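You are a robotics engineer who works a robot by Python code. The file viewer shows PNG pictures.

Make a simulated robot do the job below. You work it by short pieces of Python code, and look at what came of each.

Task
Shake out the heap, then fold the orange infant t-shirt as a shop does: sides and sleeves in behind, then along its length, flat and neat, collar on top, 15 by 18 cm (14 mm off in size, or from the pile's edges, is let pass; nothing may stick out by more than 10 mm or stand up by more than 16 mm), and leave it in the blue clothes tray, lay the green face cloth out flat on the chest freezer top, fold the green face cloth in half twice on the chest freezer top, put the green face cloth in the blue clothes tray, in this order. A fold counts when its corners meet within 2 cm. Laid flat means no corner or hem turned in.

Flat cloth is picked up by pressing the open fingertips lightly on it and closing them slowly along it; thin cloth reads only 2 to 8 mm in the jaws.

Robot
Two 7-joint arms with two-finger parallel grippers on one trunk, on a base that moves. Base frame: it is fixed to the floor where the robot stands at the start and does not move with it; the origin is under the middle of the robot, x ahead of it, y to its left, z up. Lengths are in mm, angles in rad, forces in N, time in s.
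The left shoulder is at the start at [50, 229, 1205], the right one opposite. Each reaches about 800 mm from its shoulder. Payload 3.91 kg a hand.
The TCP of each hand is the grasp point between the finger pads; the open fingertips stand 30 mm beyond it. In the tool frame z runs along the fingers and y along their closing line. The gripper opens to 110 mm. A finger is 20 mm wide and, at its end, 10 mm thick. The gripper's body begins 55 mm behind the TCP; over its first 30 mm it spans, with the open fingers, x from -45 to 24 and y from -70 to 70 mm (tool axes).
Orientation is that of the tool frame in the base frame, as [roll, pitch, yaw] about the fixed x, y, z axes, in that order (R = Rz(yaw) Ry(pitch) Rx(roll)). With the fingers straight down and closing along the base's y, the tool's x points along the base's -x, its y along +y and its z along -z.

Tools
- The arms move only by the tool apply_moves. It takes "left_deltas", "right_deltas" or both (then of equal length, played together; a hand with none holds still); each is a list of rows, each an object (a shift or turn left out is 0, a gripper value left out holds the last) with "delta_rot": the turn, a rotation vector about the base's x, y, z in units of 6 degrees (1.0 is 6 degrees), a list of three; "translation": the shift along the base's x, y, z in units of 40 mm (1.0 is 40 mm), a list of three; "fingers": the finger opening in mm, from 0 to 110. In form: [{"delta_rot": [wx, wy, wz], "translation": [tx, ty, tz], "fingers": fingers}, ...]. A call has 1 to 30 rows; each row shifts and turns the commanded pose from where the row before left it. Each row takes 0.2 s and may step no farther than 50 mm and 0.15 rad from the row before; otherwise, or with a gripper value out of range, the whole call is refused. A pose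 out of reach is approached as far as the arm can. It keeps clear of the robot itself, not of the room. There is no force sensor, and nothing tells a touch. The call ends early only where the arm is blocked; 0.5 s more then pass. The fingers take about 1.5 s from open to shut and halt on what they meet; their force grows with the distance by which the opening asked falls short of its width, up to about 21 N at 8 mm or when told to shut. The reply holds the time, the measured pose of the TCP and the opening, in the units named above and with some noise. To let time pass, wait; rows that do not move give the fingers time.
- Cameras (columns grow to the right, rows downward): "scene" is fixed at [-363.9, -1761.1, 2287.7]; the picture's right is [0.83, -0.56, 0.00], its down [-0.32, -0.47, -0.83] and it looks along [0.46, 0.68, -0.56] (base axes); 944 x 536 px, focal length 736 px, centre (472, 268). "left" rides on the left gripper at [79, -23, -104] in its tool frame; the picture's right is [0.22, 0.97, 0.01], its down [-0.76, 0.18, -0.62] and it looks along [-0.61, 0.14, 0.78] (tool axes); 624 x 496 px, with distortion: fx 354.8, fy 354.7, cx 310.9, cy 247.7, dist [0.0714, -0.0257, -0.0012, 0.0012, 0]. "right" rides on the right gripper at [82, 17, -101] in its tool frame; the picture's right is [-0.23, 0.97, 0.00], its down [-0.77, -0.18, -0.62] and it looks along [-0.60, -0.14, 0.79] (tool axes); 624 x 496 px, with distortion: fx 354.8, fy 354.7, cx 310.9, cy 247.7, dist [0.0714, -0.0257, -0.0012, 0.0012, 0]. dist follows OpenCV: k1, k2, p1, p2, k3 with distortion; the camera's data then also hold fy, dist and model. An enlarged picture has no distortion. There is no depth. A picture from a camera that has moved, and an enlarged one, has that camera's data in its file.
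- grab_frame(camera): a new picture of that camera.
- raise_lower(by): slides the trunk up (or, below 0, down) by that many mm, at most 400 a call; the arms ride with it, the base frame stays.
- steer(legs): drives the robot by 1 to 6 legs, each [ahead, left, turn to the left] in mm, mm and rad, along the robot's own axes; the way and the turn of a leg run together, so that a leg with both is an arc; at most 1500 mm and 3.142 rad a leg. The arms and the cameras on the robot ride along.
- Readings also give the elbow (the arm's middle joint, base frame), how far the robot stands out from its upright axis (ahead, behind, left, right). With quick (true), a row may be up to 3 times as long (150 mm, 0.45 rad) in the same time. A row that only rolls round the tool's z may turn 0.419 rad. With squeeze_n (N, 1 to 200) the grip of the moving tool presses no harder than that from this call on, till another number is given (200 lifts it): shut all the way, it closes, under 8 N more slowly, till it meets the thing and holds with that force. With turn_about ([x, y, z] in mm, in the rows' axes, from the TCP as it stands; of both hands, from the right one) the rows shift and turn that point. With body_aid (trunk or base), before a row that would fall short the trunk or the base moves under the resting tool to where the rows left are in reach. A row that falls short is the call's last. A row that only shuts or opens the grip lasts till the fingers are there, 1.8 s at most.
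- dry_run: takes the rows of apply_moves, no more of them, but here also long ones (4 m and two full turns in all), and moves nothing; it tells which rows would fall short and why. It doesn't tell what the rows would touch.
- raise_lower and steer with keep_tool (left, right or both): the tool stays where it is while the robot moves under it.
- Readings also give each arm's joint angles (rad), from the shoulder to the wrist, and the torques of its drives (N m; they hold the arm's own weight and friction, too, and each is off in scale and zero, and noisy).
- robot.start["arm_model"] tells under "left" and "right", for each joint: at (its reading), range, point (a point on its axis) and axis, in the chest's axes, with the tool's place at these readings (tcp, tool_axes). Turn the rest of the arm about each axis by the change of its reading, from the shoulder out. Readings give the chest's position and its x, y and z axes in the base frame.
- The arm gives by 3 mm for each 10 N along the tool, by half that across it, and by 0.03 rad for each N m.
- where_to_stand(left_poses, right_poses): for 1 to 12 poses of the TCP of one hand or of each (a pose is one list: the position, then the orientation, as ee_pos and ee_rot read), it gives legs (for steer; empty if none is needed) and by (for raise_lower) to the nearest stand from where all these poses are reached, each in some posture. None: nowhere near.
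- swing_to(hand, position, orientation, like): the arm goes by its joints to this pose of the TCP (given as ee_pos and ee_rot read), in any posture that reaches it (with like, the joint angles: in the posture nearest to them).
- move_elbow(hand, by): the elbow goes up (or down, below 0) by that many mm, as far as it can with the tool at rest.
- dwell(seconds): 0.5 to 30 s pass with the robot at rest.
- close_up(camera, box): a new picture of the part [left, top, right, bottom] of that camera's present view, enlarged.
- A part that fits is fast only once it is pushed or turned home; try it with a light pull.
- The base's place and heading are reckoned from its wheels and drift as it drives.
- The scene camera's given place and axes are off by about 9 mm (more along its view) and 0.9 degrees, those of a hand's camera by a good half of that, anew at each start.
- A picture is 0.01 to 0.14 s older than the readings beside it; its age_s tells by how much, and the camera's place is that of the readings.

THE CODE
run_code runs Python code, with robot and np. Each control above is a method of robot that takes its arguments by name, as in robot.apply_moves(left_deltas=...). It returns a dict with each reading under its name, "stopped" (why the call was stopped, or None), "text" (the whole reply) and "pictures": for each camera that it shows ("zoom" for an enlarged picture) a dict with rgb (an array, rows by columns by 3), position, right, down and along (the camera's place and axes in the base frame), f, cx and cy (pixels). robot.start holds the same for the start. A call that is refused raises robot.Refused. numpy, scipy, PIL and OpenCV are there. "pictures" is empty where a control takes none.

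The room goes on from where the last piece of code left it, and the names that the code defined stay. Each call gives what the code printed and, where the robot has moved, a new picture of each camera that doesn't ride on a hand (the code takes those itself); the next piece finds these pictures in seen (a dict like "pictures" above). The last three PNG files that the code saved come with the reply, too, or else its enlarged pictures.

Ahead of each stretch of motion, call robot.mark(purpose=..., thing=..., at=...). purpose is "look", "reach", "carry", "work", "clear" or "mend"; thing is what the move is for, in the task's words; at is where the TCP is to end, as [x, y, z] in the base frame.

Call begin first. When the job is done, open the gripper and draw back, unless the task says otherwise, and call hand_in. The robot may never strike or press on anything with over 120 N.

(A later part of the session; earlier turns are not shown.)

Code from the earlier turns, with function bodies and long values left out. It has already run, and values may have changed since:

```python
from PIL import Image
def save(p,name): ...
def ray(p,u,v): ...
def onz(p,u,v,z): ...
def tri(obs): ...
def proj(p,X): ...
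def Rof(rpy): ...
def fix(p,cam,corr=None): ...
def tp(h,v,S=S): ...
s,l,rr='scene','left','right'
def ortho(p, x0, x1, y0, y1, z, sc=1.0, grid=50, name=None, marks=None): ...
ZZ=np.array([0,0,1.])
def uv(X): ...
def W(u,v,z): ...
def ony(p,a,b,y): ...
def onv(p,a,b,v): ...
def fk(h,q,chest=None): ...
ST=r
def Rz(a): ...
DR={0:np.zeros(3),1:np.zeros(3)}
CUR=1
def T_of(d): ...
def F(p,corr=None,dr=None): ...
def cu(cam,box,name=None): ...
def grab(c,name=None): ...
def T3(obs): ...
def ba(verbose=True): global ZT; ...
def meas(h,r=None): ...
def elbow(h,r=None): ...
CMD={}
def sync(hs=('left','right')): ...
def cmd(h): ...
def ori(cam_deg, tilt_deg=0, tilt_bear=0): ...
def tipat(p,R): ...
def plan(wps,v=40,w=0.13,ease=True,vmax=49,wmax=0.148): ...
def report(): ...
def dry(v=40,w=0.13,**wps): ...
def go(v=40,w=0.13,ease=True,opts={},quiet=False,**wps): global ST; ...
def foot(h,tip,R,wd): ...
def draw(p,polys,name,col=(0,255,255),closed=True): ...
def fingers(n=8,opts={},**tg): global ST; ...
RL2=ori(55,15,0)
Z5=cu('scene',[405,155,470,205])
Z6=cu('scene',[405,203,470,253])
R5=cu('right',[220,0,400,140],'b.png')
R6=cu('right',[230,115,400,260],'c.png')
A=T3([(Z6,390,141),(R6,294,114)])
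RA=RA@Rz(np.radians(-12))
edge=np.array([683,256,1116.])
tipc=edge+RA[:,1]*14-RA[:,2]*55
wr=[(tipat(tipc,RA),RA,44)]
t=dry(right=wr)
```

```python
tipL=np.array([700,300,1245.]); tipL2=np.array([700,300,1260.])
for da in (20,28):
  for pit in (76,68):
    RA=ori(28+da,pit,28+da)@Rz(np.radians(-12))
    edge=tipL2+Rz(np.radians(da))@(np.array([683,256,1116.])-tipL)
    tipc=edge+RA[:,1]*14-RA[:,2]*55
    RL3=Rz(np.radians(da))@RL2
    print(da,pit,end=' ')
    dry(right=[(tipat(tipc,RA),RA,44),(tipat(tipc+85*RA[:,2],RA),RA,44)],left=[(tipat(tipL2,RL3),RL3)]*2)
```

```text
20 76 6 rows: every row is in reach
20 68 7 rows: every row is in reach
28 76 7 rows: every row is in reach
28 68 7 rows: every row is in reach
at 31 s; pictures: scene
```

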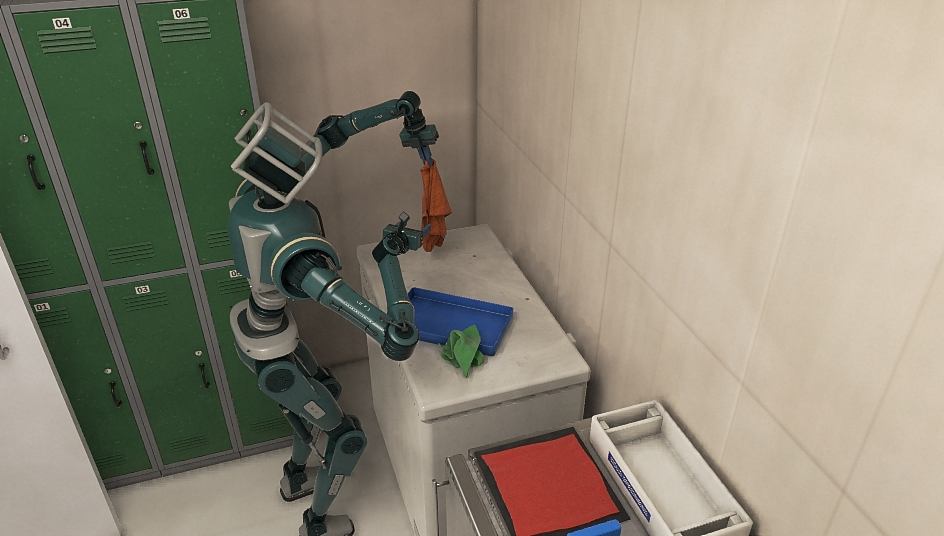

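```python
da=22; RA=ori(28+da,74,28+da)@Rz(np.radians(-12))
edge=tipL2+Rz(np.radians(da))@(np.array([683,256,1116.])-tipL)
tipc=edge+RA[:,1]*14-RA[:,2]*55; RL3=Rz(np.radians(da))@RL2
robot.mark(purpose='reach',thing='orange infant t-shirt',at=W(*edge).tolist())
go(right=[(tipat(tipc,RA),RA,44)],left=[(tipat(tipL2,RL3),RL3)],v=30,w=0.1)
P5r=grab('right','a.png'); R8=cu('right',[220,30,460,260],'b.png'); Z7=cu('scene',[400,170,480,230],'c.png')
print(edge)
```

```text
left tcp [ 692.4  297.1 1289.4] err [-0.4  0.   0.4] rot 0.004 w 4.0 elb [ 426.  444. 1352.] q [2.079, 0.312, -1.527, 1.082, -1.457, 1.833, 1.974] tq [14.02, 0.61, 4.93, -1.59, -0.34, -0.14, 0.09]
right tcp [ 658.8  182.5 1157.2] err [-0.5  0.4 -0. ] rot 0.004 w 44.2 elb [ 514. -242. 1115.] q [1.197, 0.588, -1.14, 2.086, -2.609, 0.899, 0.639] tq [11.95, 0.87, 7.06, 1.6, -0.52, -0.79, -0.12]
t 32.6 chest z 1204.5
[ 700.72056458  252.83559831 1131.        ]
at 33 s; pictures: scene, a.png, b.png, c.png
```

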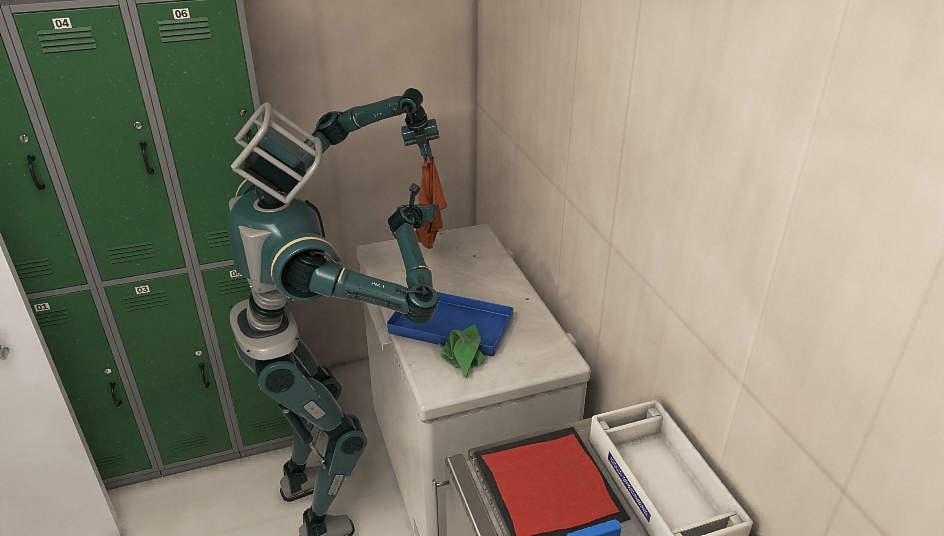

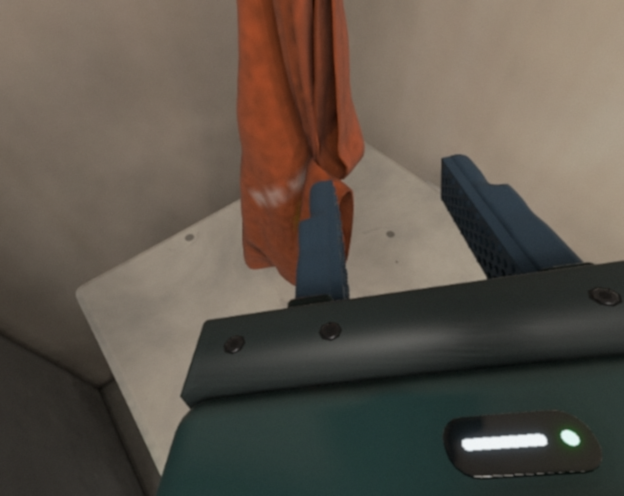

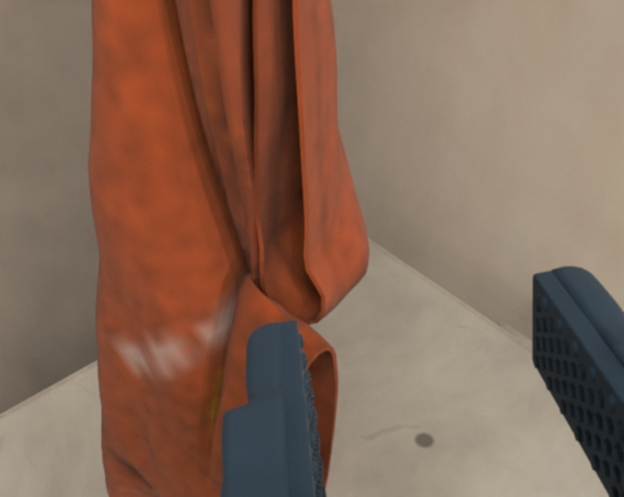

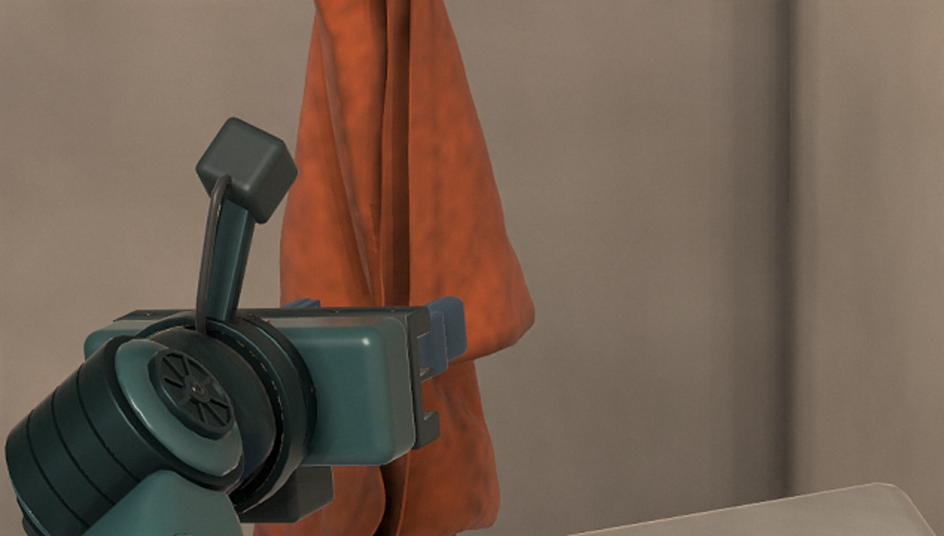

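```python
def edge3(p1,a,b,p2,poly):
    poly=np.array(poly,float); best=None
    for i in range(len(poly)-1):
        for t in np.linspace(0,1,80):
            q=poly[i]*(1-t)+poly[i+1]*t; X,e=T3([(p1,a,b),(p2,*q)])
            e=np.linalg.norm(np.cross(X-ray(F(p1),a,b)[0],ray(F(p1),a,b)[1]))
            if best is None or e<best[1]: best=(X,e)
    return best[0],round(best[1],1)
pt,Rt=meas('right')
for nm,pts,poly in (('outer',[(296,20),(302,150),(305,240),(312,288)],[(410,0),(408,150),(409,300),(409,400)]),('inner',[(250,20),(253,150),(260,250)],[(388,0),(385,150),(383,300),(383,400)])):
    for a,b in pts:
        X,e=edge3(R8,a,b,Z7,poly); print(nm,X,e,'tool',(Rt.T@(X-pt)).round(1))
X,e=T3([(R8,367,262),(Z7,534,320)]); print('bump',X,e,(Rt.T@(X-pt)).round(1))
Apred=tipL2+Rz(np.radians(da))@(A[0]-tipL); print(Apred,proj(F(R8),Apred),(Rt.T@(Apred-pt)).round(1))
```

```text
outer [ 699.3  267.1 1184. ] 0.1 tool [ 54.5 -12.1  80. ]
outer [ 696.9  260.6 1158.5] 0.1 tool [ 28.3 -15.3  80.8]
outer [ 695.   255.8 1137.1] 0.1 tool [  6.5 -18.2  82. ]
outer [ 693.1  250.2 1126.4] 0.1 tool [ -5.5 -18.5  79.6]
inner [ 692.8  274.6 1183.5] 0.0 tool [ 56.5 -21.7  81.7]
inner [ 690.5  270.8 1156.2] 0.0 tool [ 29.5 -26.7  85. ]
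inner [ 687.7  264.6 1132.4] 0.0 tool [  4.9 -30.   85.3]
bump [ 747.3  277.7 1095.6] [3.9, 3.9] [-24.3   2.1 141.8]
[ 701.6738798   245.67101946 1104.        ] [[340.39670642 345.69991315]] [-28.  -13.5  87.7]
at 33 s; pictures: none, as the robot has not moved
```

```python
p0,R0=cmd('right')
wr=[(p0+R0@np.array([2,2.5,45]),R0,44),(p0+R0@np.array([2,6,83]),R0,44)]
go(right=wr,v=[25,14])
R9=cu('right',[240,80,500,300],'a.png')
```

```text
left tcp [ 692.5  297.1 1289.2] err [-0.3  0.   0.2] rot 0.005 w 4.0 elb [ 426.  444. 1352.] q [2.077, 0.314, -1.527, 1.086, -1.457, 1.831, 1.974] tq [15.0, 0.42, 5.07, -2.19, -0.35, -0.08, 0.14]
right tcp [ 715.1  239.7 1137.8] err [-0.2 -0.6  0.4] rot 0.005 w 44.2 elb [ 531. -183. 1112.] q [1.222, 0.393, -1.196, 1.759, -2.632, 0.768, 0.572] tq [13.55, -0.91, 7.42, 1.89, -0.52, -0.83, -0.11]
t 35.6 chest z 1205.6
at 36 s; pictures: scene, a.png
```

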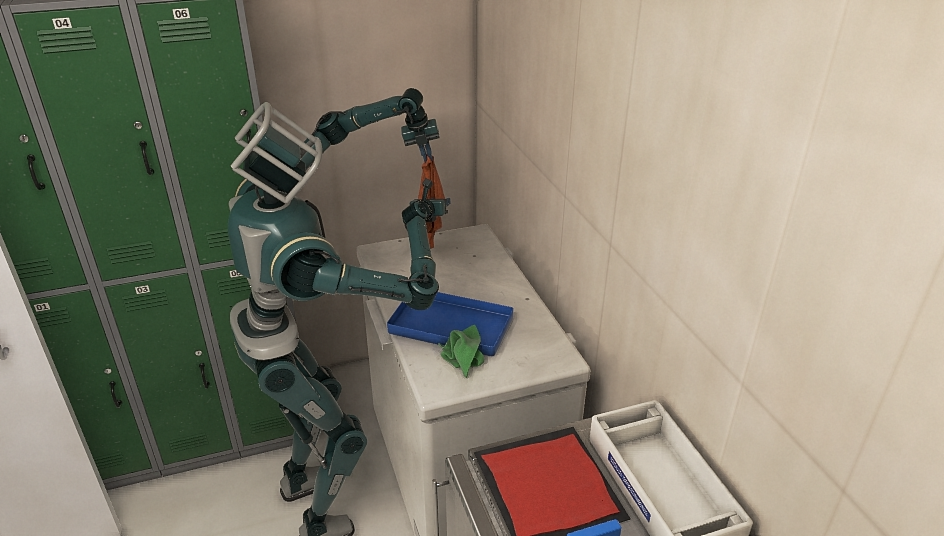

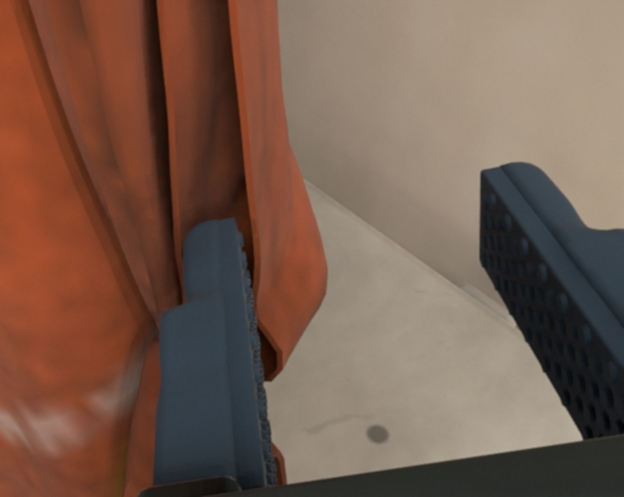

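```python
robot.mark(purpose='work',thing='orange infant t-shirt',at=W(*cmd('right')[0]).tolist())
p0,R0=cmd('right')
go(right=[(p0+R0@np.array([0,-10,0]),R0,0)],v=2,ease=False,quiet=True)
fingers(1,right=0)
R9=cu('right',[240,80,500,300],'a.png')
pl,Rl=cmd('left'); pr,Rr=cmd('right'); print(np.linalg.norm((pl+22*Rl[:,2])-(pr+15*Rr[:,2])))
```

```text
left tcp [ 692.4  297.2 1289.2] err [-0.4  0.1  0.2] rot 0.005 w 4.0 elb [ 426.  444. 1352.] q [2.077, 0.312, -1.527, 1.086, -1.457, 1.831, 1.974] tq [14.44, 0.31, 5.16, -2.22, -0.33, -0.06, 0.13]
right tcp [ 707.1  246.2 1135.5] err [-0.2  0.   0.1] rot 0.005 w 1.8 elb [ 531. -178. 1108.] q [1.208, 0.375, -1.194, 1.773, -2.663, 0.791, 0.59] tq [13.48, -0.11, 7.28, 1.91, -0.42, -0.88, -0.14]
t 37.3 chest z 1205.6
143.94721619750356
at 37 s; pictures: scene, a.png
```

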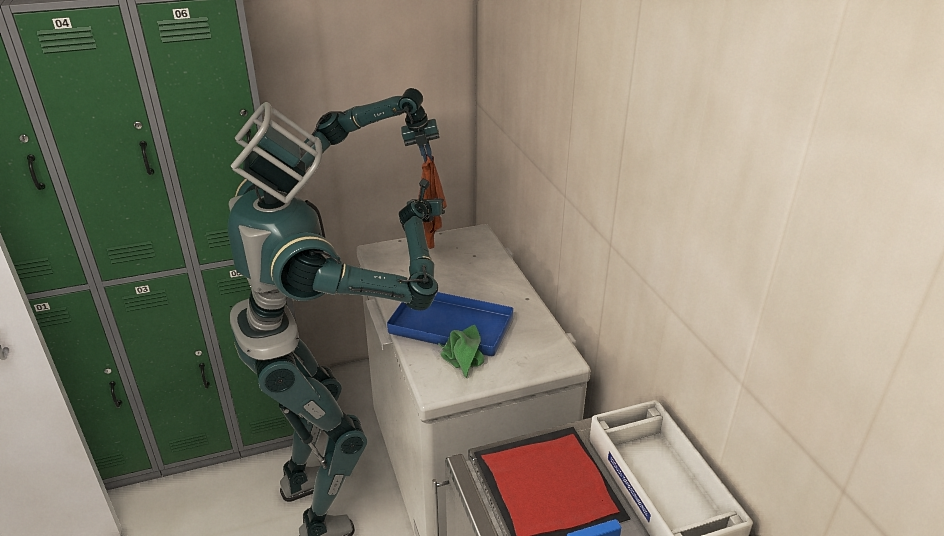

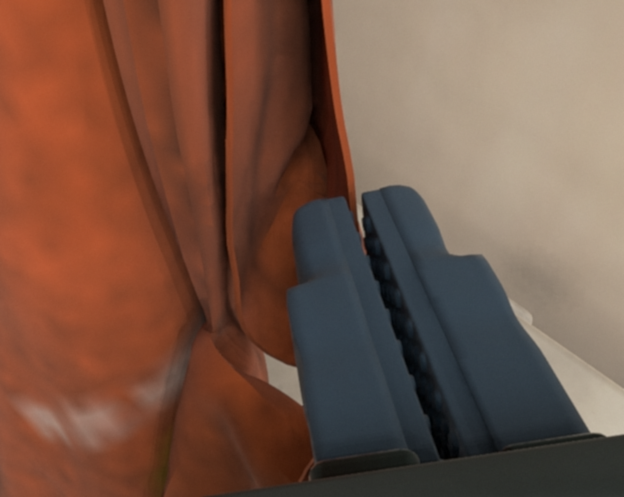

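```python
def shoulder(h):
    R,t=T_of(DR[CUR]); C=np.array(ST['chest axes']); c=np.array(ST['chest position'])
    hd=ST['robot x, y, heading'][2]
    return R@(c+Rz(hd)@np.array([50,229 if h=='left' else -229,0]))+t
def lock_clear(p,R):
    sh=shoulder('left'); wr_=np.array(p)-190*R[:,2]; D=wr_-sh; d=np.linalg.norm(D)
    a=(311**2-301**2+d*d)/(2*d); r_=np.sqrt(max(0,311**2-a*a)); n=np.cross(ZZ,D); n/=np.linalg.norm(n)
    e=sh+D/d*a+n*r_; c=np.array([212,450.]); ab=(e-sh)[:2]; t=np.clip((c-sh[:2])@ab/(ab@ab),0,1)
    return round(float(np.linalg.norm(sh[:2]+t*ab-c))),round(d)
def tip(h): p,R=cmd(h); return p+30*R[:,2]
def WP(p,R,f=None): return (tipat(p,R),R,f)
RLs=ori(-90,14,-90); RRs=ori(90,28,90)
wl=[WP([702,325,1258],ori(15,8,15)),WP([702,370,1240],ori(-45,8,-45)),WP([700,405,1215],RLs)]
wr=[WP([722,250,1140],ori(58,66,58)@Rz(np.radians(-8))),WP([710,238,1175],ori(75,48,75)),WP([700,243,1215],RRs)]
print([lock_clear(*w[:2]) for w in wl],[np.linalg.norm((a[0]+30*a[1][:,2])-(b[0]+30*b[1][:,2])).round() for a,b in zip(wl,wr)],tip('left'),tip('right'))
t=dry(left=wl,right=wr,w=0.14)
if 'every row' in t:
    robot.mark(purpose='work',thing='orange infant t-shirt',at=W(*wl[-1][0]).tolist())
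    go(left=wl,right=wr,w=0.14)
    grab('right','a.png'); grab('left','b.png'); Z4=cu('scene',[370,140,520,290],'c.png')
```

```text
[(95, 565), (83, 567), (81, 583)] [np.float64(141.0), np.float64(147.0), np.float64(162.0)] [ 700.  300. 1260.] [ 725.91088905  268.28588904 1127.16124113]
22 rows: every row is in reach
left tcp [ 699.2  412.8 1244.2] err [-0.8  0.5  0.1] rot 0.004 w 4.0 elb [ 428.  488. 1302.] q [1.899, 0.457, -1.389, 0.756, -1.337, 1.951, -1.285] tq [16.56, -1.58, 4.28, -0.4, 0.16, -0.03, 0.14]
right tcp [ 699.3  228.2 1241.9] err [-0.7 -0.7  0.4] rot 0.003 w 0.9 elb [ 540.  -84. 1285.] q [1.805, 0.077, -1.223, 0.923, -1.351, 1.571, -0.49] tq [15.69, 0.98, 5.73, 0.37, 0.21, -0.67, -0.08]
t 43.4 chest z 1205.9
at 44 s; pictures: scene, a.png, b.png, c.png
```

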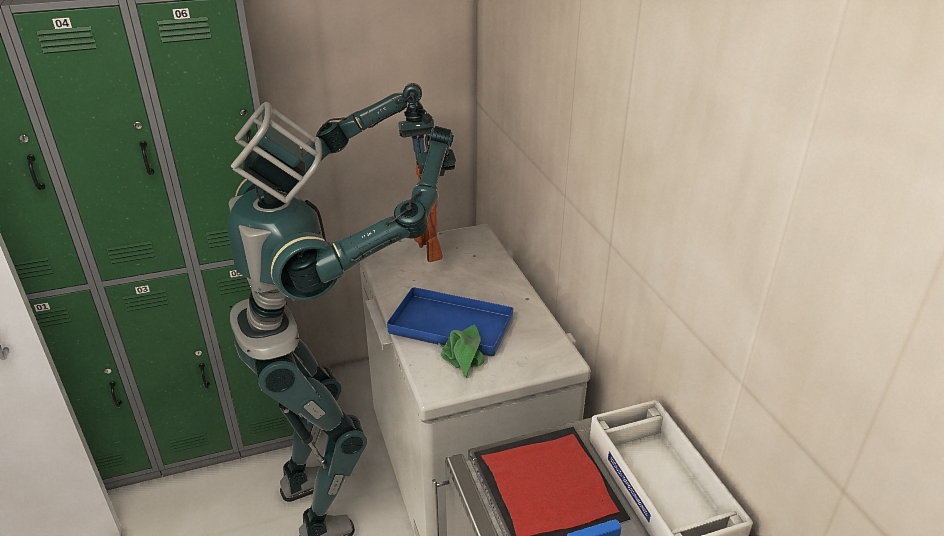

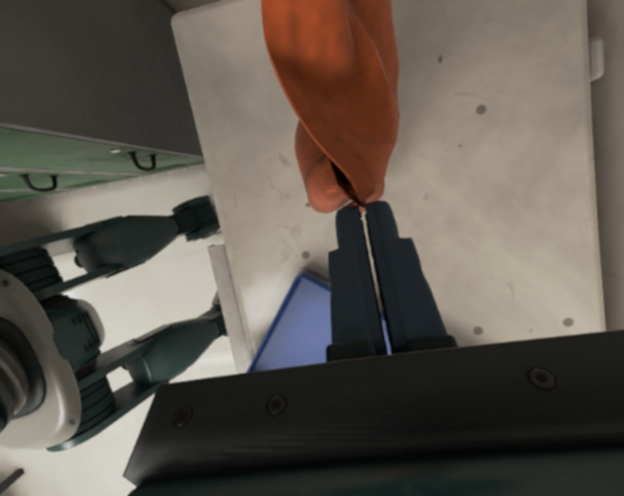

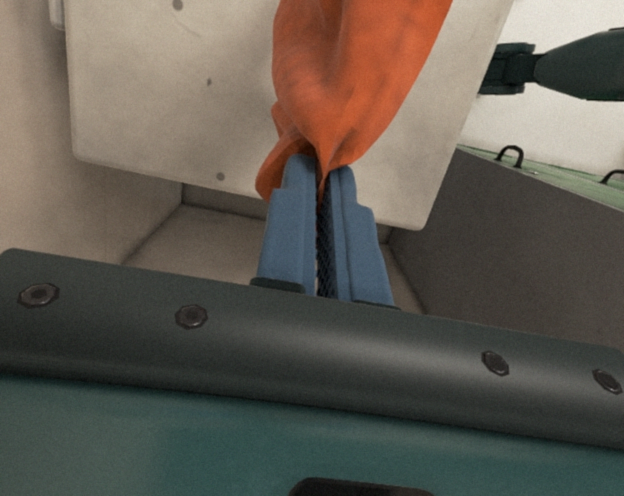

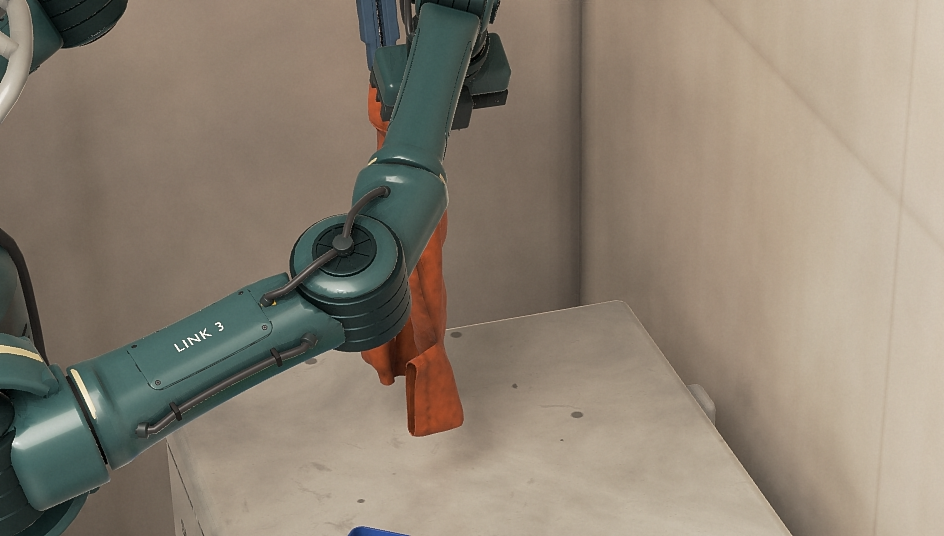

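```python
R9=cu('right',[240,60,460,280],'a.png'); L9=cu('left',[220,20,460,250],'b.png'); Z8=cu('scene',[400,215,470,270],'c.png')
print(onv(fix(Z4,s),415,436,210))
```

```text
[662.47512696 210.         935.05431523]
at 49 s; pictures: a.png, b.png, c.png
```

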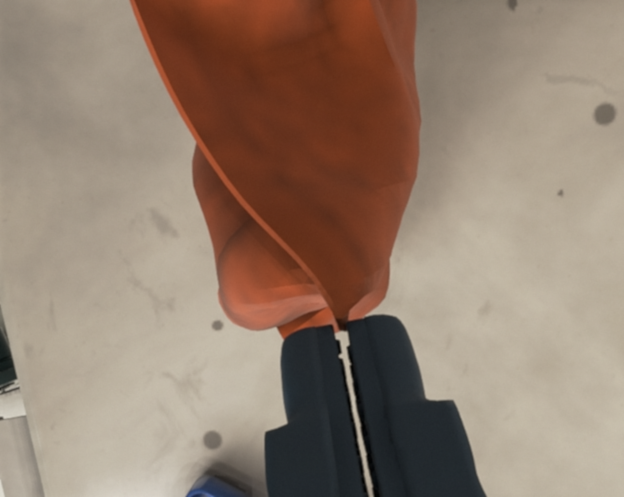

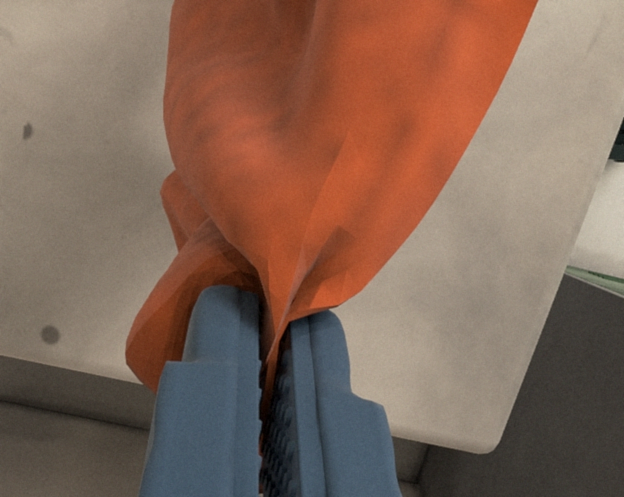

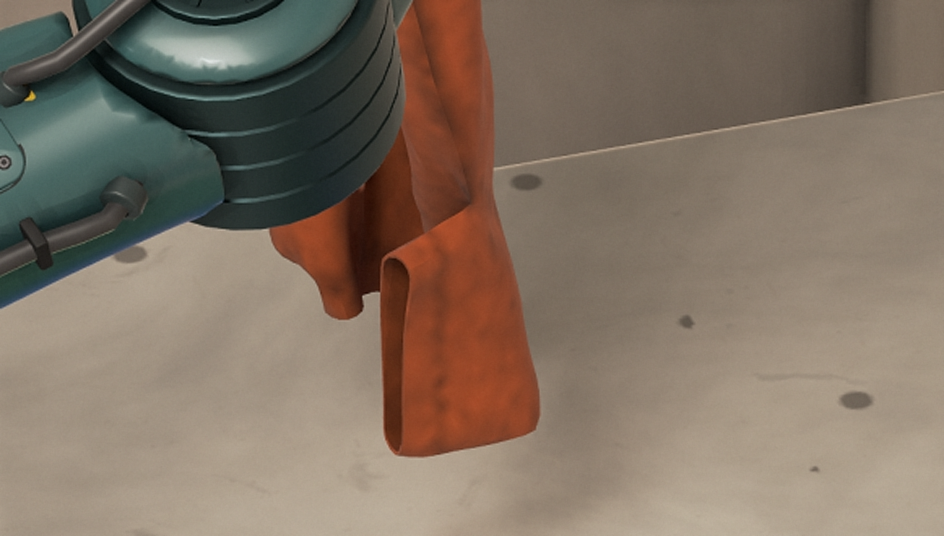

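```python
Pr=grab('right'); Pl=grab('left')
for zz in (1215,1200,1185):
    print(zz,[onz(F(Pr),a,b,zz)[:2].round().tolist() for a,b in ((360,203),(345,175),(300,120),(272,60),(262,0))],[onz(F(Pl),a,b,zz)[:2].round().tolist() for a,b in ((350,165),(385,130),(420,65),(451,0))])
save(Pr,'a.png')
```

```text
1215 [[699.0, 252.0], [695.0, 265.0], [680.0, 291.0], [673.0, 316.0], [674.0, 338.0]] [[688.0, 396.0], [678.0, 381.0], [673.0, 358.0], [670.0, 338.0]]
1200 [[699.0, 251.0], [695.0, 266.0], [678.0, 294.0], [671.0, 322.0], [672.0, 346.0]] [[685.0, 399.0], [674.0, 382.0], [669.0, 356.0], [665.0, 335.0]]
1185 [[699.0, 251.0], [694.0, 266.0], [677.0, 297.0], [669.0, 327.0], [670.0, 354.0]] [[682.0, 401.0], [670.0, 383.0], [664.0, 355.0], [660.0, 331.0]]
at 53 s; pictures: a.png
```

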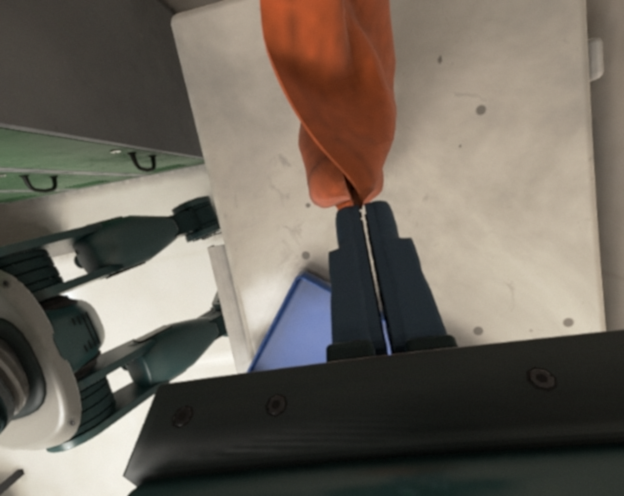

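```python
robot.mark(purpose='work',thing='orange infant t-shirt',at=W(700,330,1235).tolist())
Rw,tw=T_of(DR[CUR])
seq=[(0,7,-6),(-22,0,-34),(22,0,34),(-22,0,-34),(22,0,34),(-22,0,-34),(22,0,34),(0,0,0)]
rl=[dict(translation=(Rw.T@np.array(d,float)/40).tolist()) for d in seq]
rr_=[dict(translation=(Rw.T@(np.array(d,float)*[1,-1,1])/40).tolist()) for d in seq]
t=robot.dry_run(left_deltas=rl,right_deltas=rr_)['text']; print(t)
if 'every row' in t:
    ST=robot.apply_moves(left_deltas=rl,right_deltas=rr_)
    for h,rows in (('left',rl),('right',rr_)): CMD[h]=(CMD[h][0]+40*np.sum([r_['translation'] for r_ in rows],0),CMD[h][1])
    print(ST['stopped']); report()
    grab('right','a.png'); grab('left','b.png'); Z4=cu('scene',[370,140,520,290],'c.png')
```

```text
every row is in reach
None
left tcp [ 699.5  419.  1238.5] err [-0.5 -0.3  0.4] rot 0.003 w 4.0 elb [ 427.  491. 1298.] q [1.885, 0.469, -1.379, 0.761, -1.356, 1.951, -1.302] tq [16.18, -1.59, 4.24, 0.03, 0.18, 0.02, 0.07]
right tcp [ 698.9  221.5 1235.9] err [-1.1 -0.4  0.4] rot 0.006 w 1.1 elb [ 542.  -94. 1280.] q [1.791, 0.106, -1.225, 0.969, -1.353, 1.562, -0.48] tq [14.98, 1.34, 5.77, 0.47, 0.21, -0.65, -0.09]
t 55.0 chest z 1205.9
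at 56 s; pictures: scene, a.png, b.png, c.png
```

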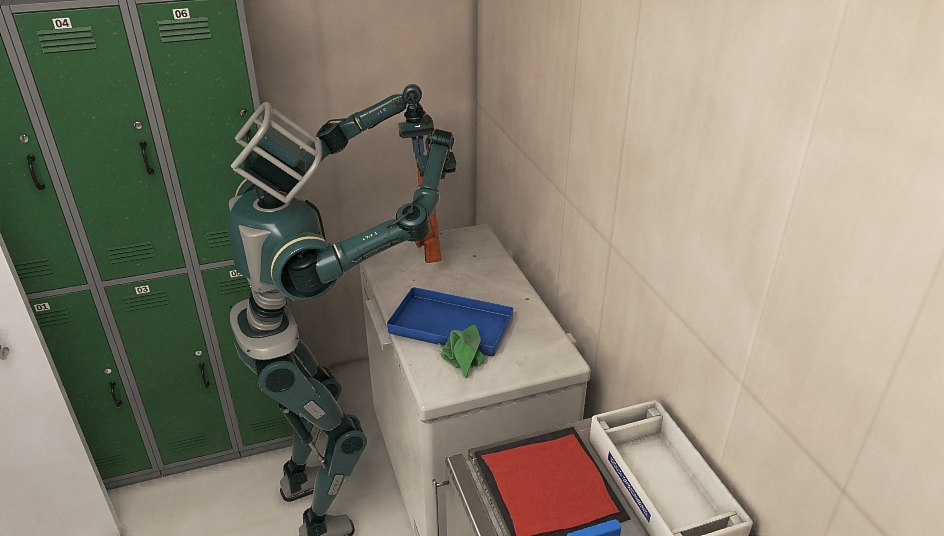

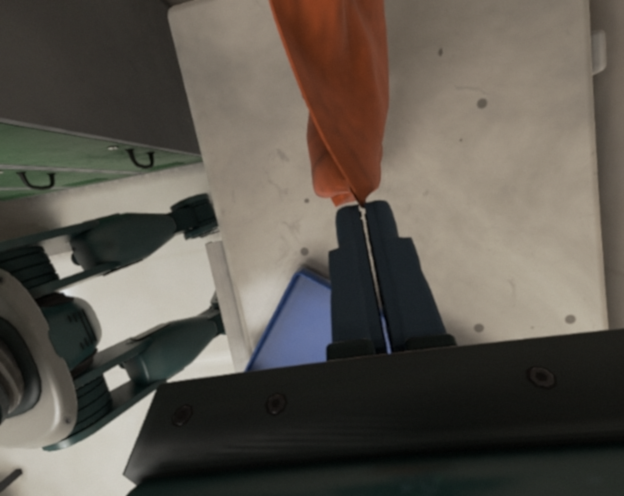

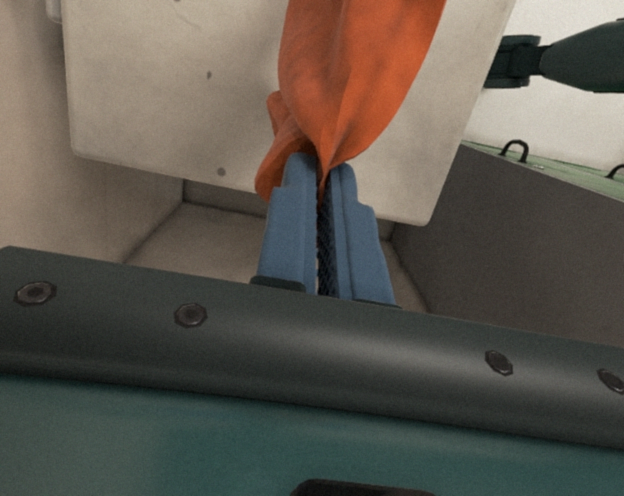

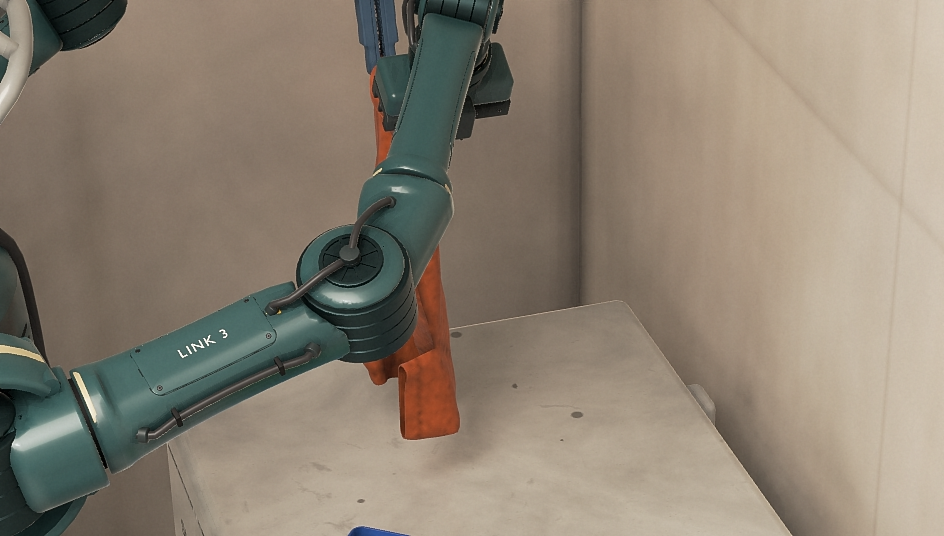

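```python
def campos(h,p,R): return np.array(p)+R@np.array([79,-23,-104] if h=='left' else [82,17,-101])
def pair(c,hdeg,sep=176):
    hh=np.array([np.cos(np.radians(hdeg)),np.sin(np.radians(hdeg)),0]); c=np.array(c,float); return c+hh*sep/2,c-hh*sep/2
L_=[];R_=[]
for c,hd,Rl,Rr in [([680,385,1205],50,ori(-118,4,-90),ori(62,32,72)),
                   ([645,470,1180],5,ori(-145,6,0),ori(35,42,62)),
                   ([643,472,1150],0,ori(-148,6,0),ori(30,42,62))]:
    a,b=pair(c,hd); L_.append(WP(a,Rl)); R_.append(WP(b,Rr))
L2=[];R2=[]
for c,hd,Rl,Rr in [([643,425,1095],0,ori(-150,6,0),ori(30,38,58)),
                   ([643,320,995],0,ori(-150,8,10),ori(30,30,50)),
                   ([643,215,885],0,ori(-150,12,20),ori(30,24,35)),
                   ([643,182,864],0,ori(-150,12,20),ori(30,22,30))]:
    a,b=pair(c,hd); L2.append(WP(a,Rl)); R2.append(WP(b,Rr))
print([lock_clear(*w[:2]) for w in L_+L2])
print([np.linalg.norm(campos('left',*a[:2])-campos('right',*b[:2])).round() for a,b in zip(L_+L2,R_+R2)])
t=dry(left=L_+L2,right=R_+R2)
```

```text
[(107, 616), (80, 585), (76, 573), (75, 550), (87, 525), (107, 539), (113, 552)]
[np.float64(103.0), np.float64(84.0), np.float64(77.0), np.float64(78.0), np.float64(81.0), np.float64(95.0), np.float64(99.0)]
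21 rows: left hand would fall short: row 4 (row 4: the arm is stretched; short by 10.0 mm and 0.122 rad; another posture of the arm reaches the last pose; with body_aid the robot looks for a place from which the rows are in reach)
at 60 s; pictures: scene
```

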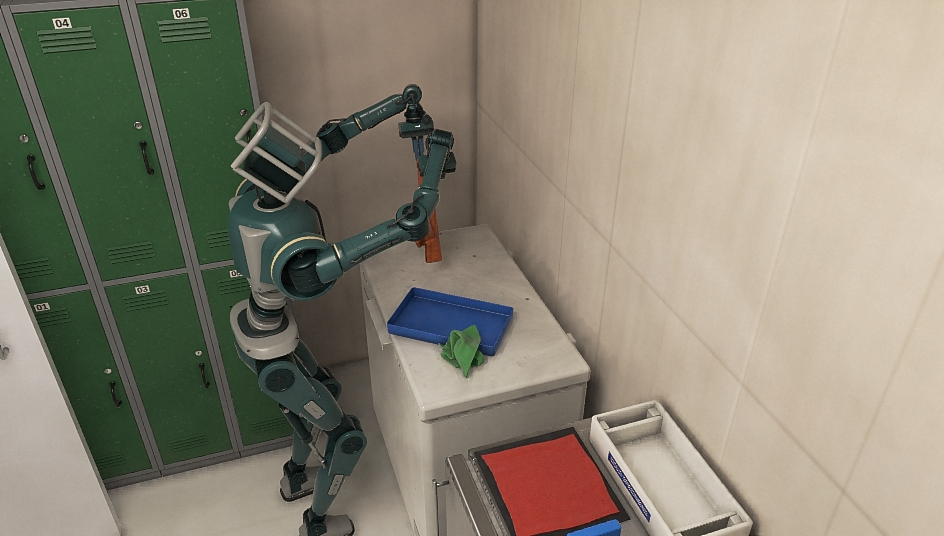

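```python
L_=[];R_=[]
for c,hd,Rl,Rr in [([660,390,1195],50,ori(-112,6,-70),ori(68,32,75)),
                   ([645,470,1178],3,ori(-135,6,0),ori(42,42,64))]:
    a,b=pair(c,hd); L_.append(WP(a,Rl)); R_.append(WP(b,Rr))
L2=[];R2=[]
for c,hd,Rl,Rr in [([643,468,1145],0,ori(-137,6,0),ori(40,42,62)),
                   ([643,425,1093],0,ori(-138,6,0),ori(38,38,58)),
                   ([643,320,993],0,ori(-140,8,10),ori(36,30,50)),
                   ([643,215,885],0,ori(-145,12,20),ori(32,24,35)),
                   ([643,182,864],0,ori(-148,12,20),ori(30,22,30))]:
    a,b=pair(c,hd); L2.append(WP(a,Rl)); R2.append(WP(b,Rr))
print([lock_clear(*w[:2]) for w in L_+L2])
print([np.linalg.norm(campos('left',*a[:2])-campos('right',*b[:2])).round() for a,b in zip(L_+L2,R_+R2)])
t=dry(left=L_+L2,right=R_+R2)
if 'every row' in t:
    robot.mark(purpose='carry',thing='orange infant t-shirt',at=W(*L2[-1][0]).tolist())
    go(left=L_,right=R_,v=28,w=0.1)
    grab('right','a.png'); grab('left','b.png'); Z4=cu('scene',[330,140,480,290],'c.png')
```

```text
[(82, 590), (80, 584), (75, 571), (75, 550), (87, 525), (107, 539), (113, 552)]
[np.float64(107.0), np.float64(98.0), np.float64(99.0), np.float64(100.0), np.float64(101.0), np.float64(104.0), np.float64(101.0)]
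20 rows: every row is in reach
left tcp [ 729.   474.5 1208.1] err [-0.7 -0.1  0.3] rot 0.007 w 3.7 elb [ 429.  492. 1293.] q [1.874, 0.475, -1.48, 0.737, -1.573, 1.824, -2.231] tq [16.28, -1.85, 4.11, -0.54, -0.08, -0.01, 0.16]
right tcp [ 547.9  447.  1200.8] err [-0.4 -0.4  0.5] rot 0.005 w 0.0 elb [ 496.   37. 1286.] q [1.845, -0.337, -1.407, 1.134, -1.754, 1.11, 0.977] tq [11.52, 3.5, 6.32, -0.97, -0.39, -0.8, -0.1]
t 66.6 chest z 1205.9
at 67 s; pictures: scene, a.png, b.png, c.png
```

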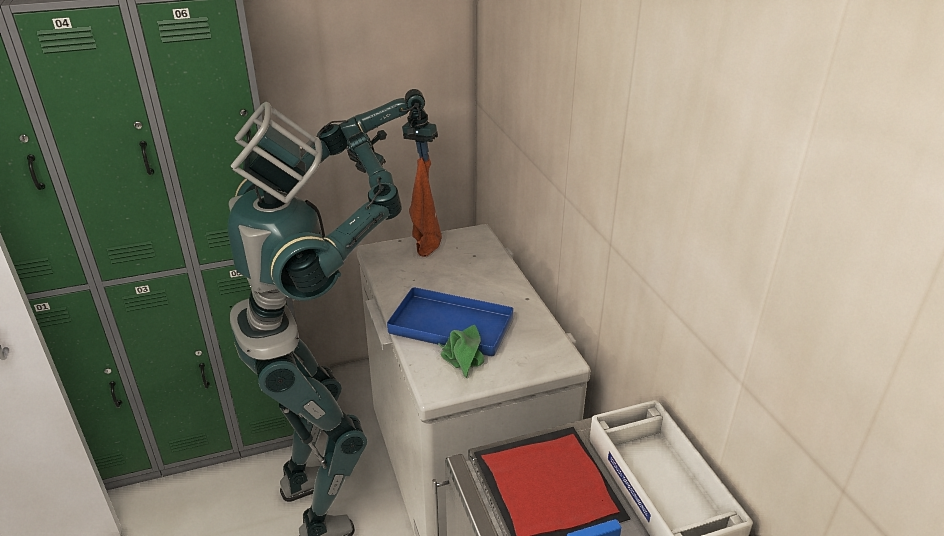

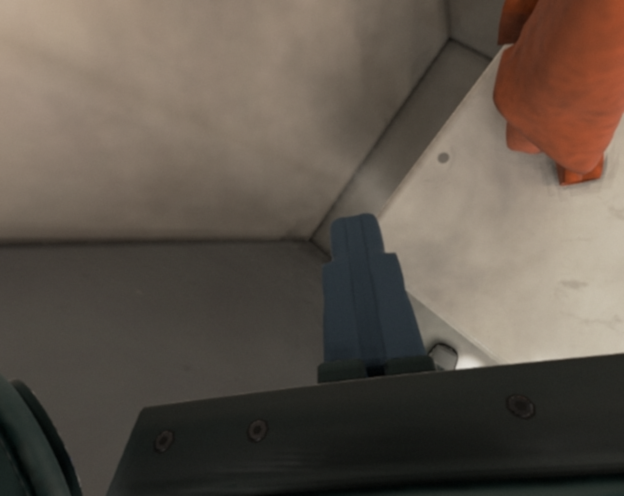

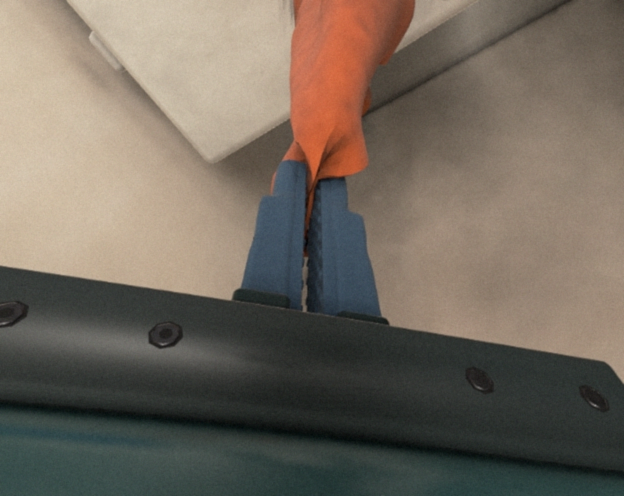

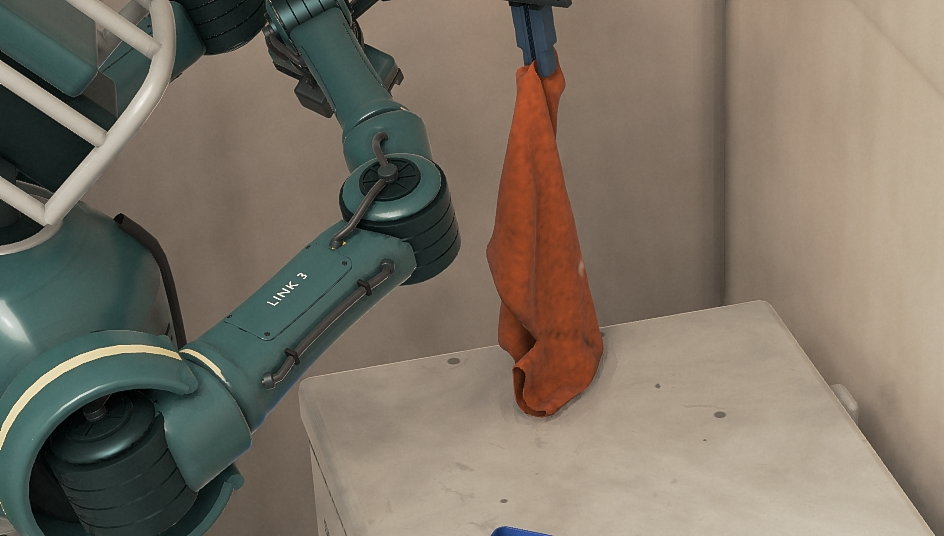

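```python
Pr=grab('right'); R9=cu('right',[450,0,624,200],'a.png'); Z8=cu('scene',[395,195,460,262],'b.png')
Pl=grab('left')
for X in ([667,505,1000],[660,470,1000],[680,430,1000],[730,520,1010]):
    print(X,proj(F(Z4),X).round(),proj(F(Pr),X).round(),proj(F(Pl),X).round())
print(T3([(Z4,487,250),(Pr,495,100)]),T3([(Z4,499,343),(Pr,507,148)]),T3([(Z4,518,405),(Pr,561,182)]))
```

```text
[667, 505, 1000] [[480. 231.]] [[454. 108.]] [[432.  42.]]
[660, 470, 1000] [[482. 248.]] [[485. 136.]] [[425. -18.]]
[680, 430, 1000] [[511. 264.]] [[550. 139.]] [[369. -66.]]
[730, 520, 1010] [[535. 206.]] [[493.  20.]] [[362. 112.]]
(array([678.2, 483.2, 992.1]), [10.0, 10.0]) (array([678.1, 458.6, 894.8]), [7.9, 7.9]) (array([681.5, 395.2, 857.9]), [10.1, 10.1])
at 67 s; pictures: a.png, b.png
```

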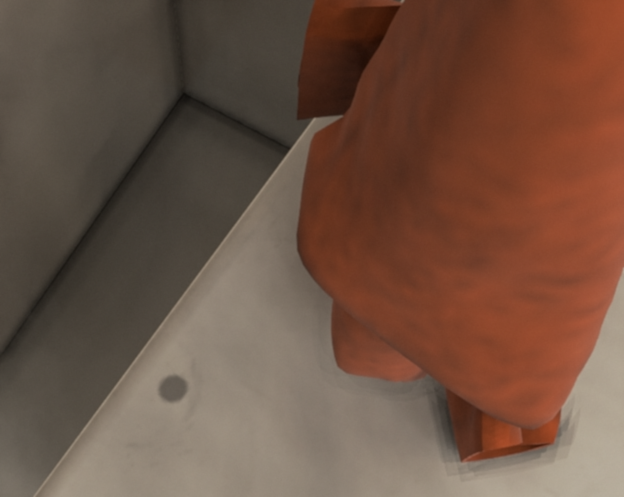

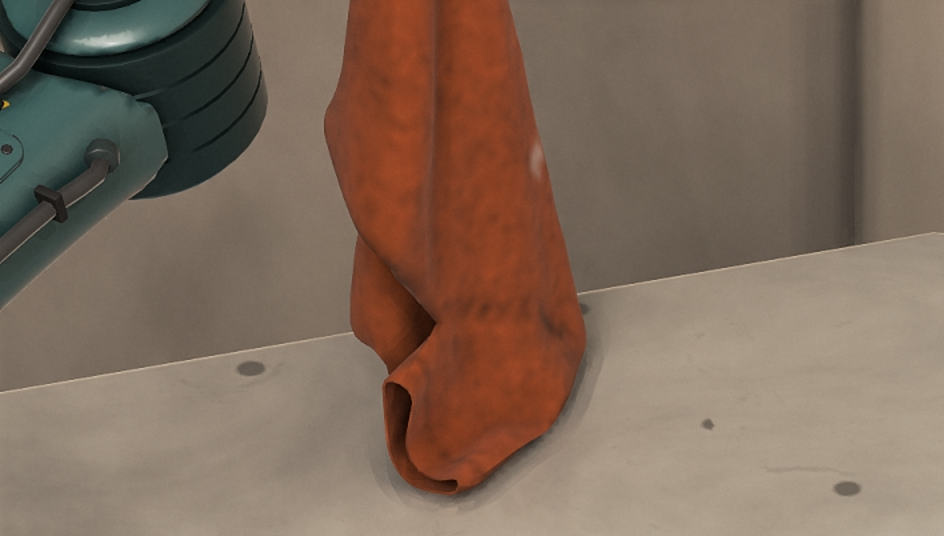

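```python
RRv=ori(48,40,55)
wl=[WP([728,462,1215],ori(-100,6,0)),WP([715,455,1225],ori(-30,6,0)),WP([712,452,1185],ori(-25,6,20)),WP([710,400,1105],ori(-25,10,50)),WP([708,280,985],ori(-30,15,60)),WP([708,165,878],ori(-40,18,55))]
wr=[WP([540,400,1160],ori(44,42,62),20),WP([500,280,1110],RRv,50),WP([495,265,1100],RRv,50),WP([490,250,1090],RRv,50),WP([485,235,1080],RRv,50),WP([480,220,1070],RRv,50)]
print([lock_clear(*w[:2]) for w in wl])
t=dry(left=wl,right=wr,v=30,w=0.14)
if 'every row' in t:
    robot.mark(purpose='mend',thing='orange infant t-shirt',at=W(*wl[-1][0]).tolist())
    go(left=wl,right=wr,v=30,w=0.14)
    Pr=grab('right','a.png'); Pl=grab('left','b.png'); Z4=cu('scene',[360,210,500,300],'c.png')
```

```text
[(85, 590), (80, 581), (74, 562), (76, 523), (98, 513), (118, 553)]
30 rows: every row is in reach
left tcp [702.1 157.2 907.3] err [-0.6 -0.2  0.8] rot 0.004 w 3.7 elb [ 484.  337. 1160.] q [1.438, -0.063, -1.782, 1.021, -1.874, 1.442, 0.314] tq [15.71, -0.82, 5.31, -0.59, -0.31, 0.21, 0.01]
right tcp [ 467.8  204.3 1092.8] err [-1.1  0.1 -0.2] rot 0.003 w 49.7 elb [ 544. -158. 1267.] q [1.78, 0.316, -1.597, 2.335, -2.084, 1.243, 1.47] tq [10.32, 0.41, 6.34, -1.25, -0.52, -0.25, -0.14]
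t 73.6 chest z 1205.2
at 74 s; pictures: scene, a.png, b.png, c.png
```

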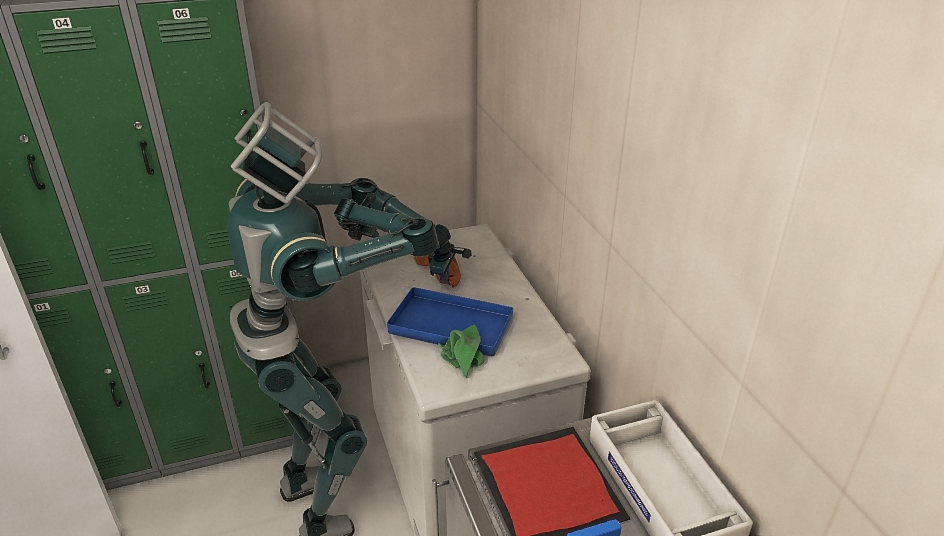

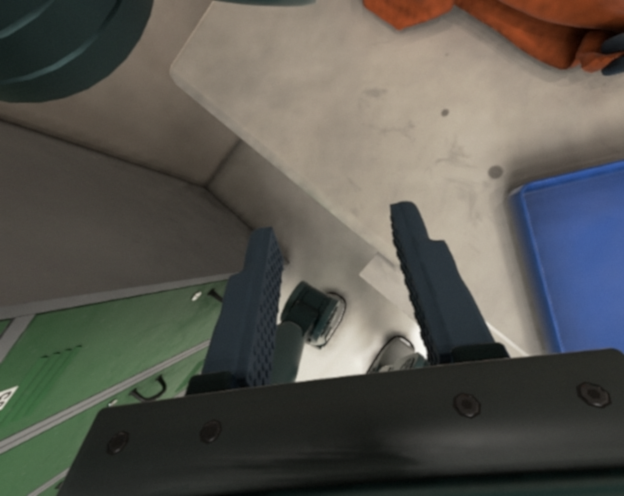

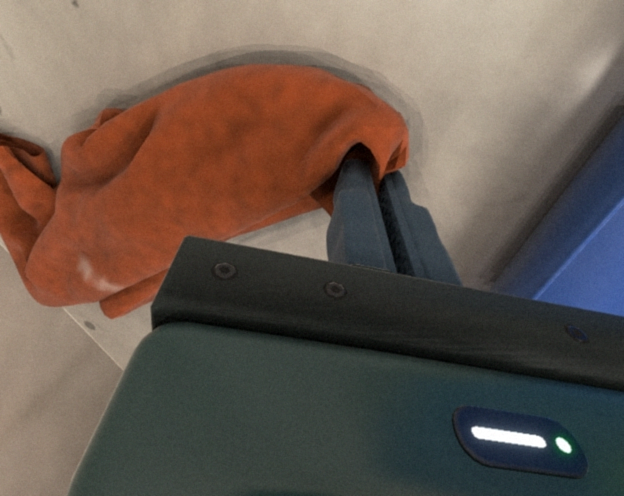

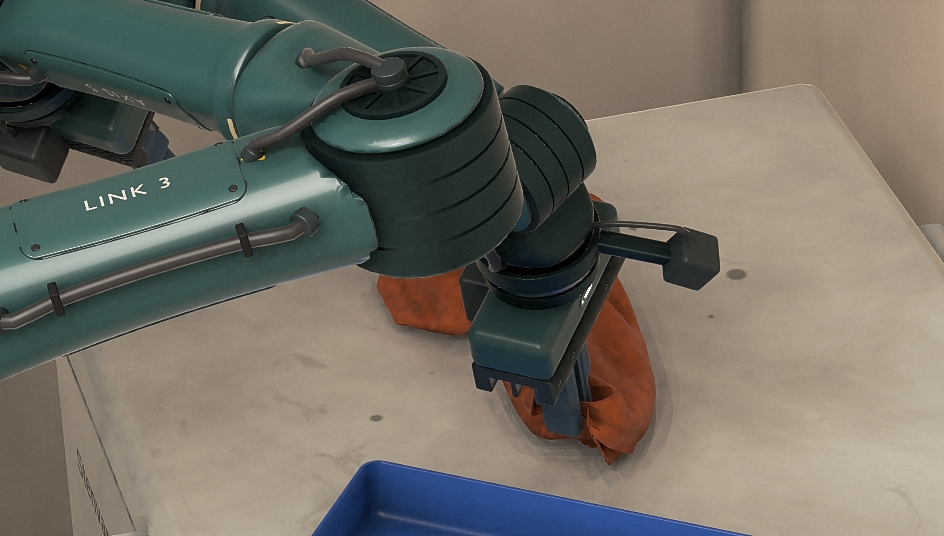

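```python
robot.mark(purpose='clear',thing='orange infant t-shirt',at=W(745,330,1090).tolist())
fingers(3,left=30)
wl=[WP([708,165,935],ori(-42,16,55),40),WP([725,240,1030],ori(-65,10,40),55),WP([745,340,1065],ori(-90,8,0),60)]
t=dry(left=wl)
if 'every row' in t:
    go(left=wl)
    Pl=grab('left','b.png'); Z4=cu('scene',[360,210,500,300],'c.png')
```

```text
left tcp [702.2 157.1 907.5] err [-0.5 -0.3  1. ] rot 0.004 w 30.4 elb [ 485.  336. 1160.] q [1.438, -0.063, -1.78, 1.019, -1.874, 1.443, 0.314] tq [15.35, -0.65, 5.05, -0.71, -0.34, 0.12, 0.18]
right tcp [ 467.9  204.2 1093. ] err [-1.  0.  0.] rot 0.003 w 49.7 elb [ 544. -158. 1267.] q [1.78, 0.316, -1.597, 2.335, -2.084, 1.243, 1.47] tq [10.21, 0.79, 6.3, -1.09, -0.58, -0.29, -0.12]
t 84.0 chest z 1205.2
10 rows: every row is in reach
left tcp [ 740.3  340.3 1095.4] err [-0.5  0.3  0.7] rot 0.005 w 60.5 elb [ 449.  476. 1242.] q [1.696, 0.41, -1.529, 1.086, -1.58, 1.587, -1.037] tq [17.0, -0.06, 5.49, -0.5, -0.14, -0.07, 0.16]
right tcp [ 467.9  204.3 1093. ] err [-1.   0.1  0. ] rot 0.003 w 49.7 elb [ 544. -158. 1267.] q [1.78, 0.316, -1.597, 2.335, -2.084, 1.243, 1.47] tq [10.24, 0.42, 6.29, -1.08, -0.57, -0.28, -0.12]
t 86.7 chest z 1205.2
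at 87 s; pictures: scene, b.png, c.png
```

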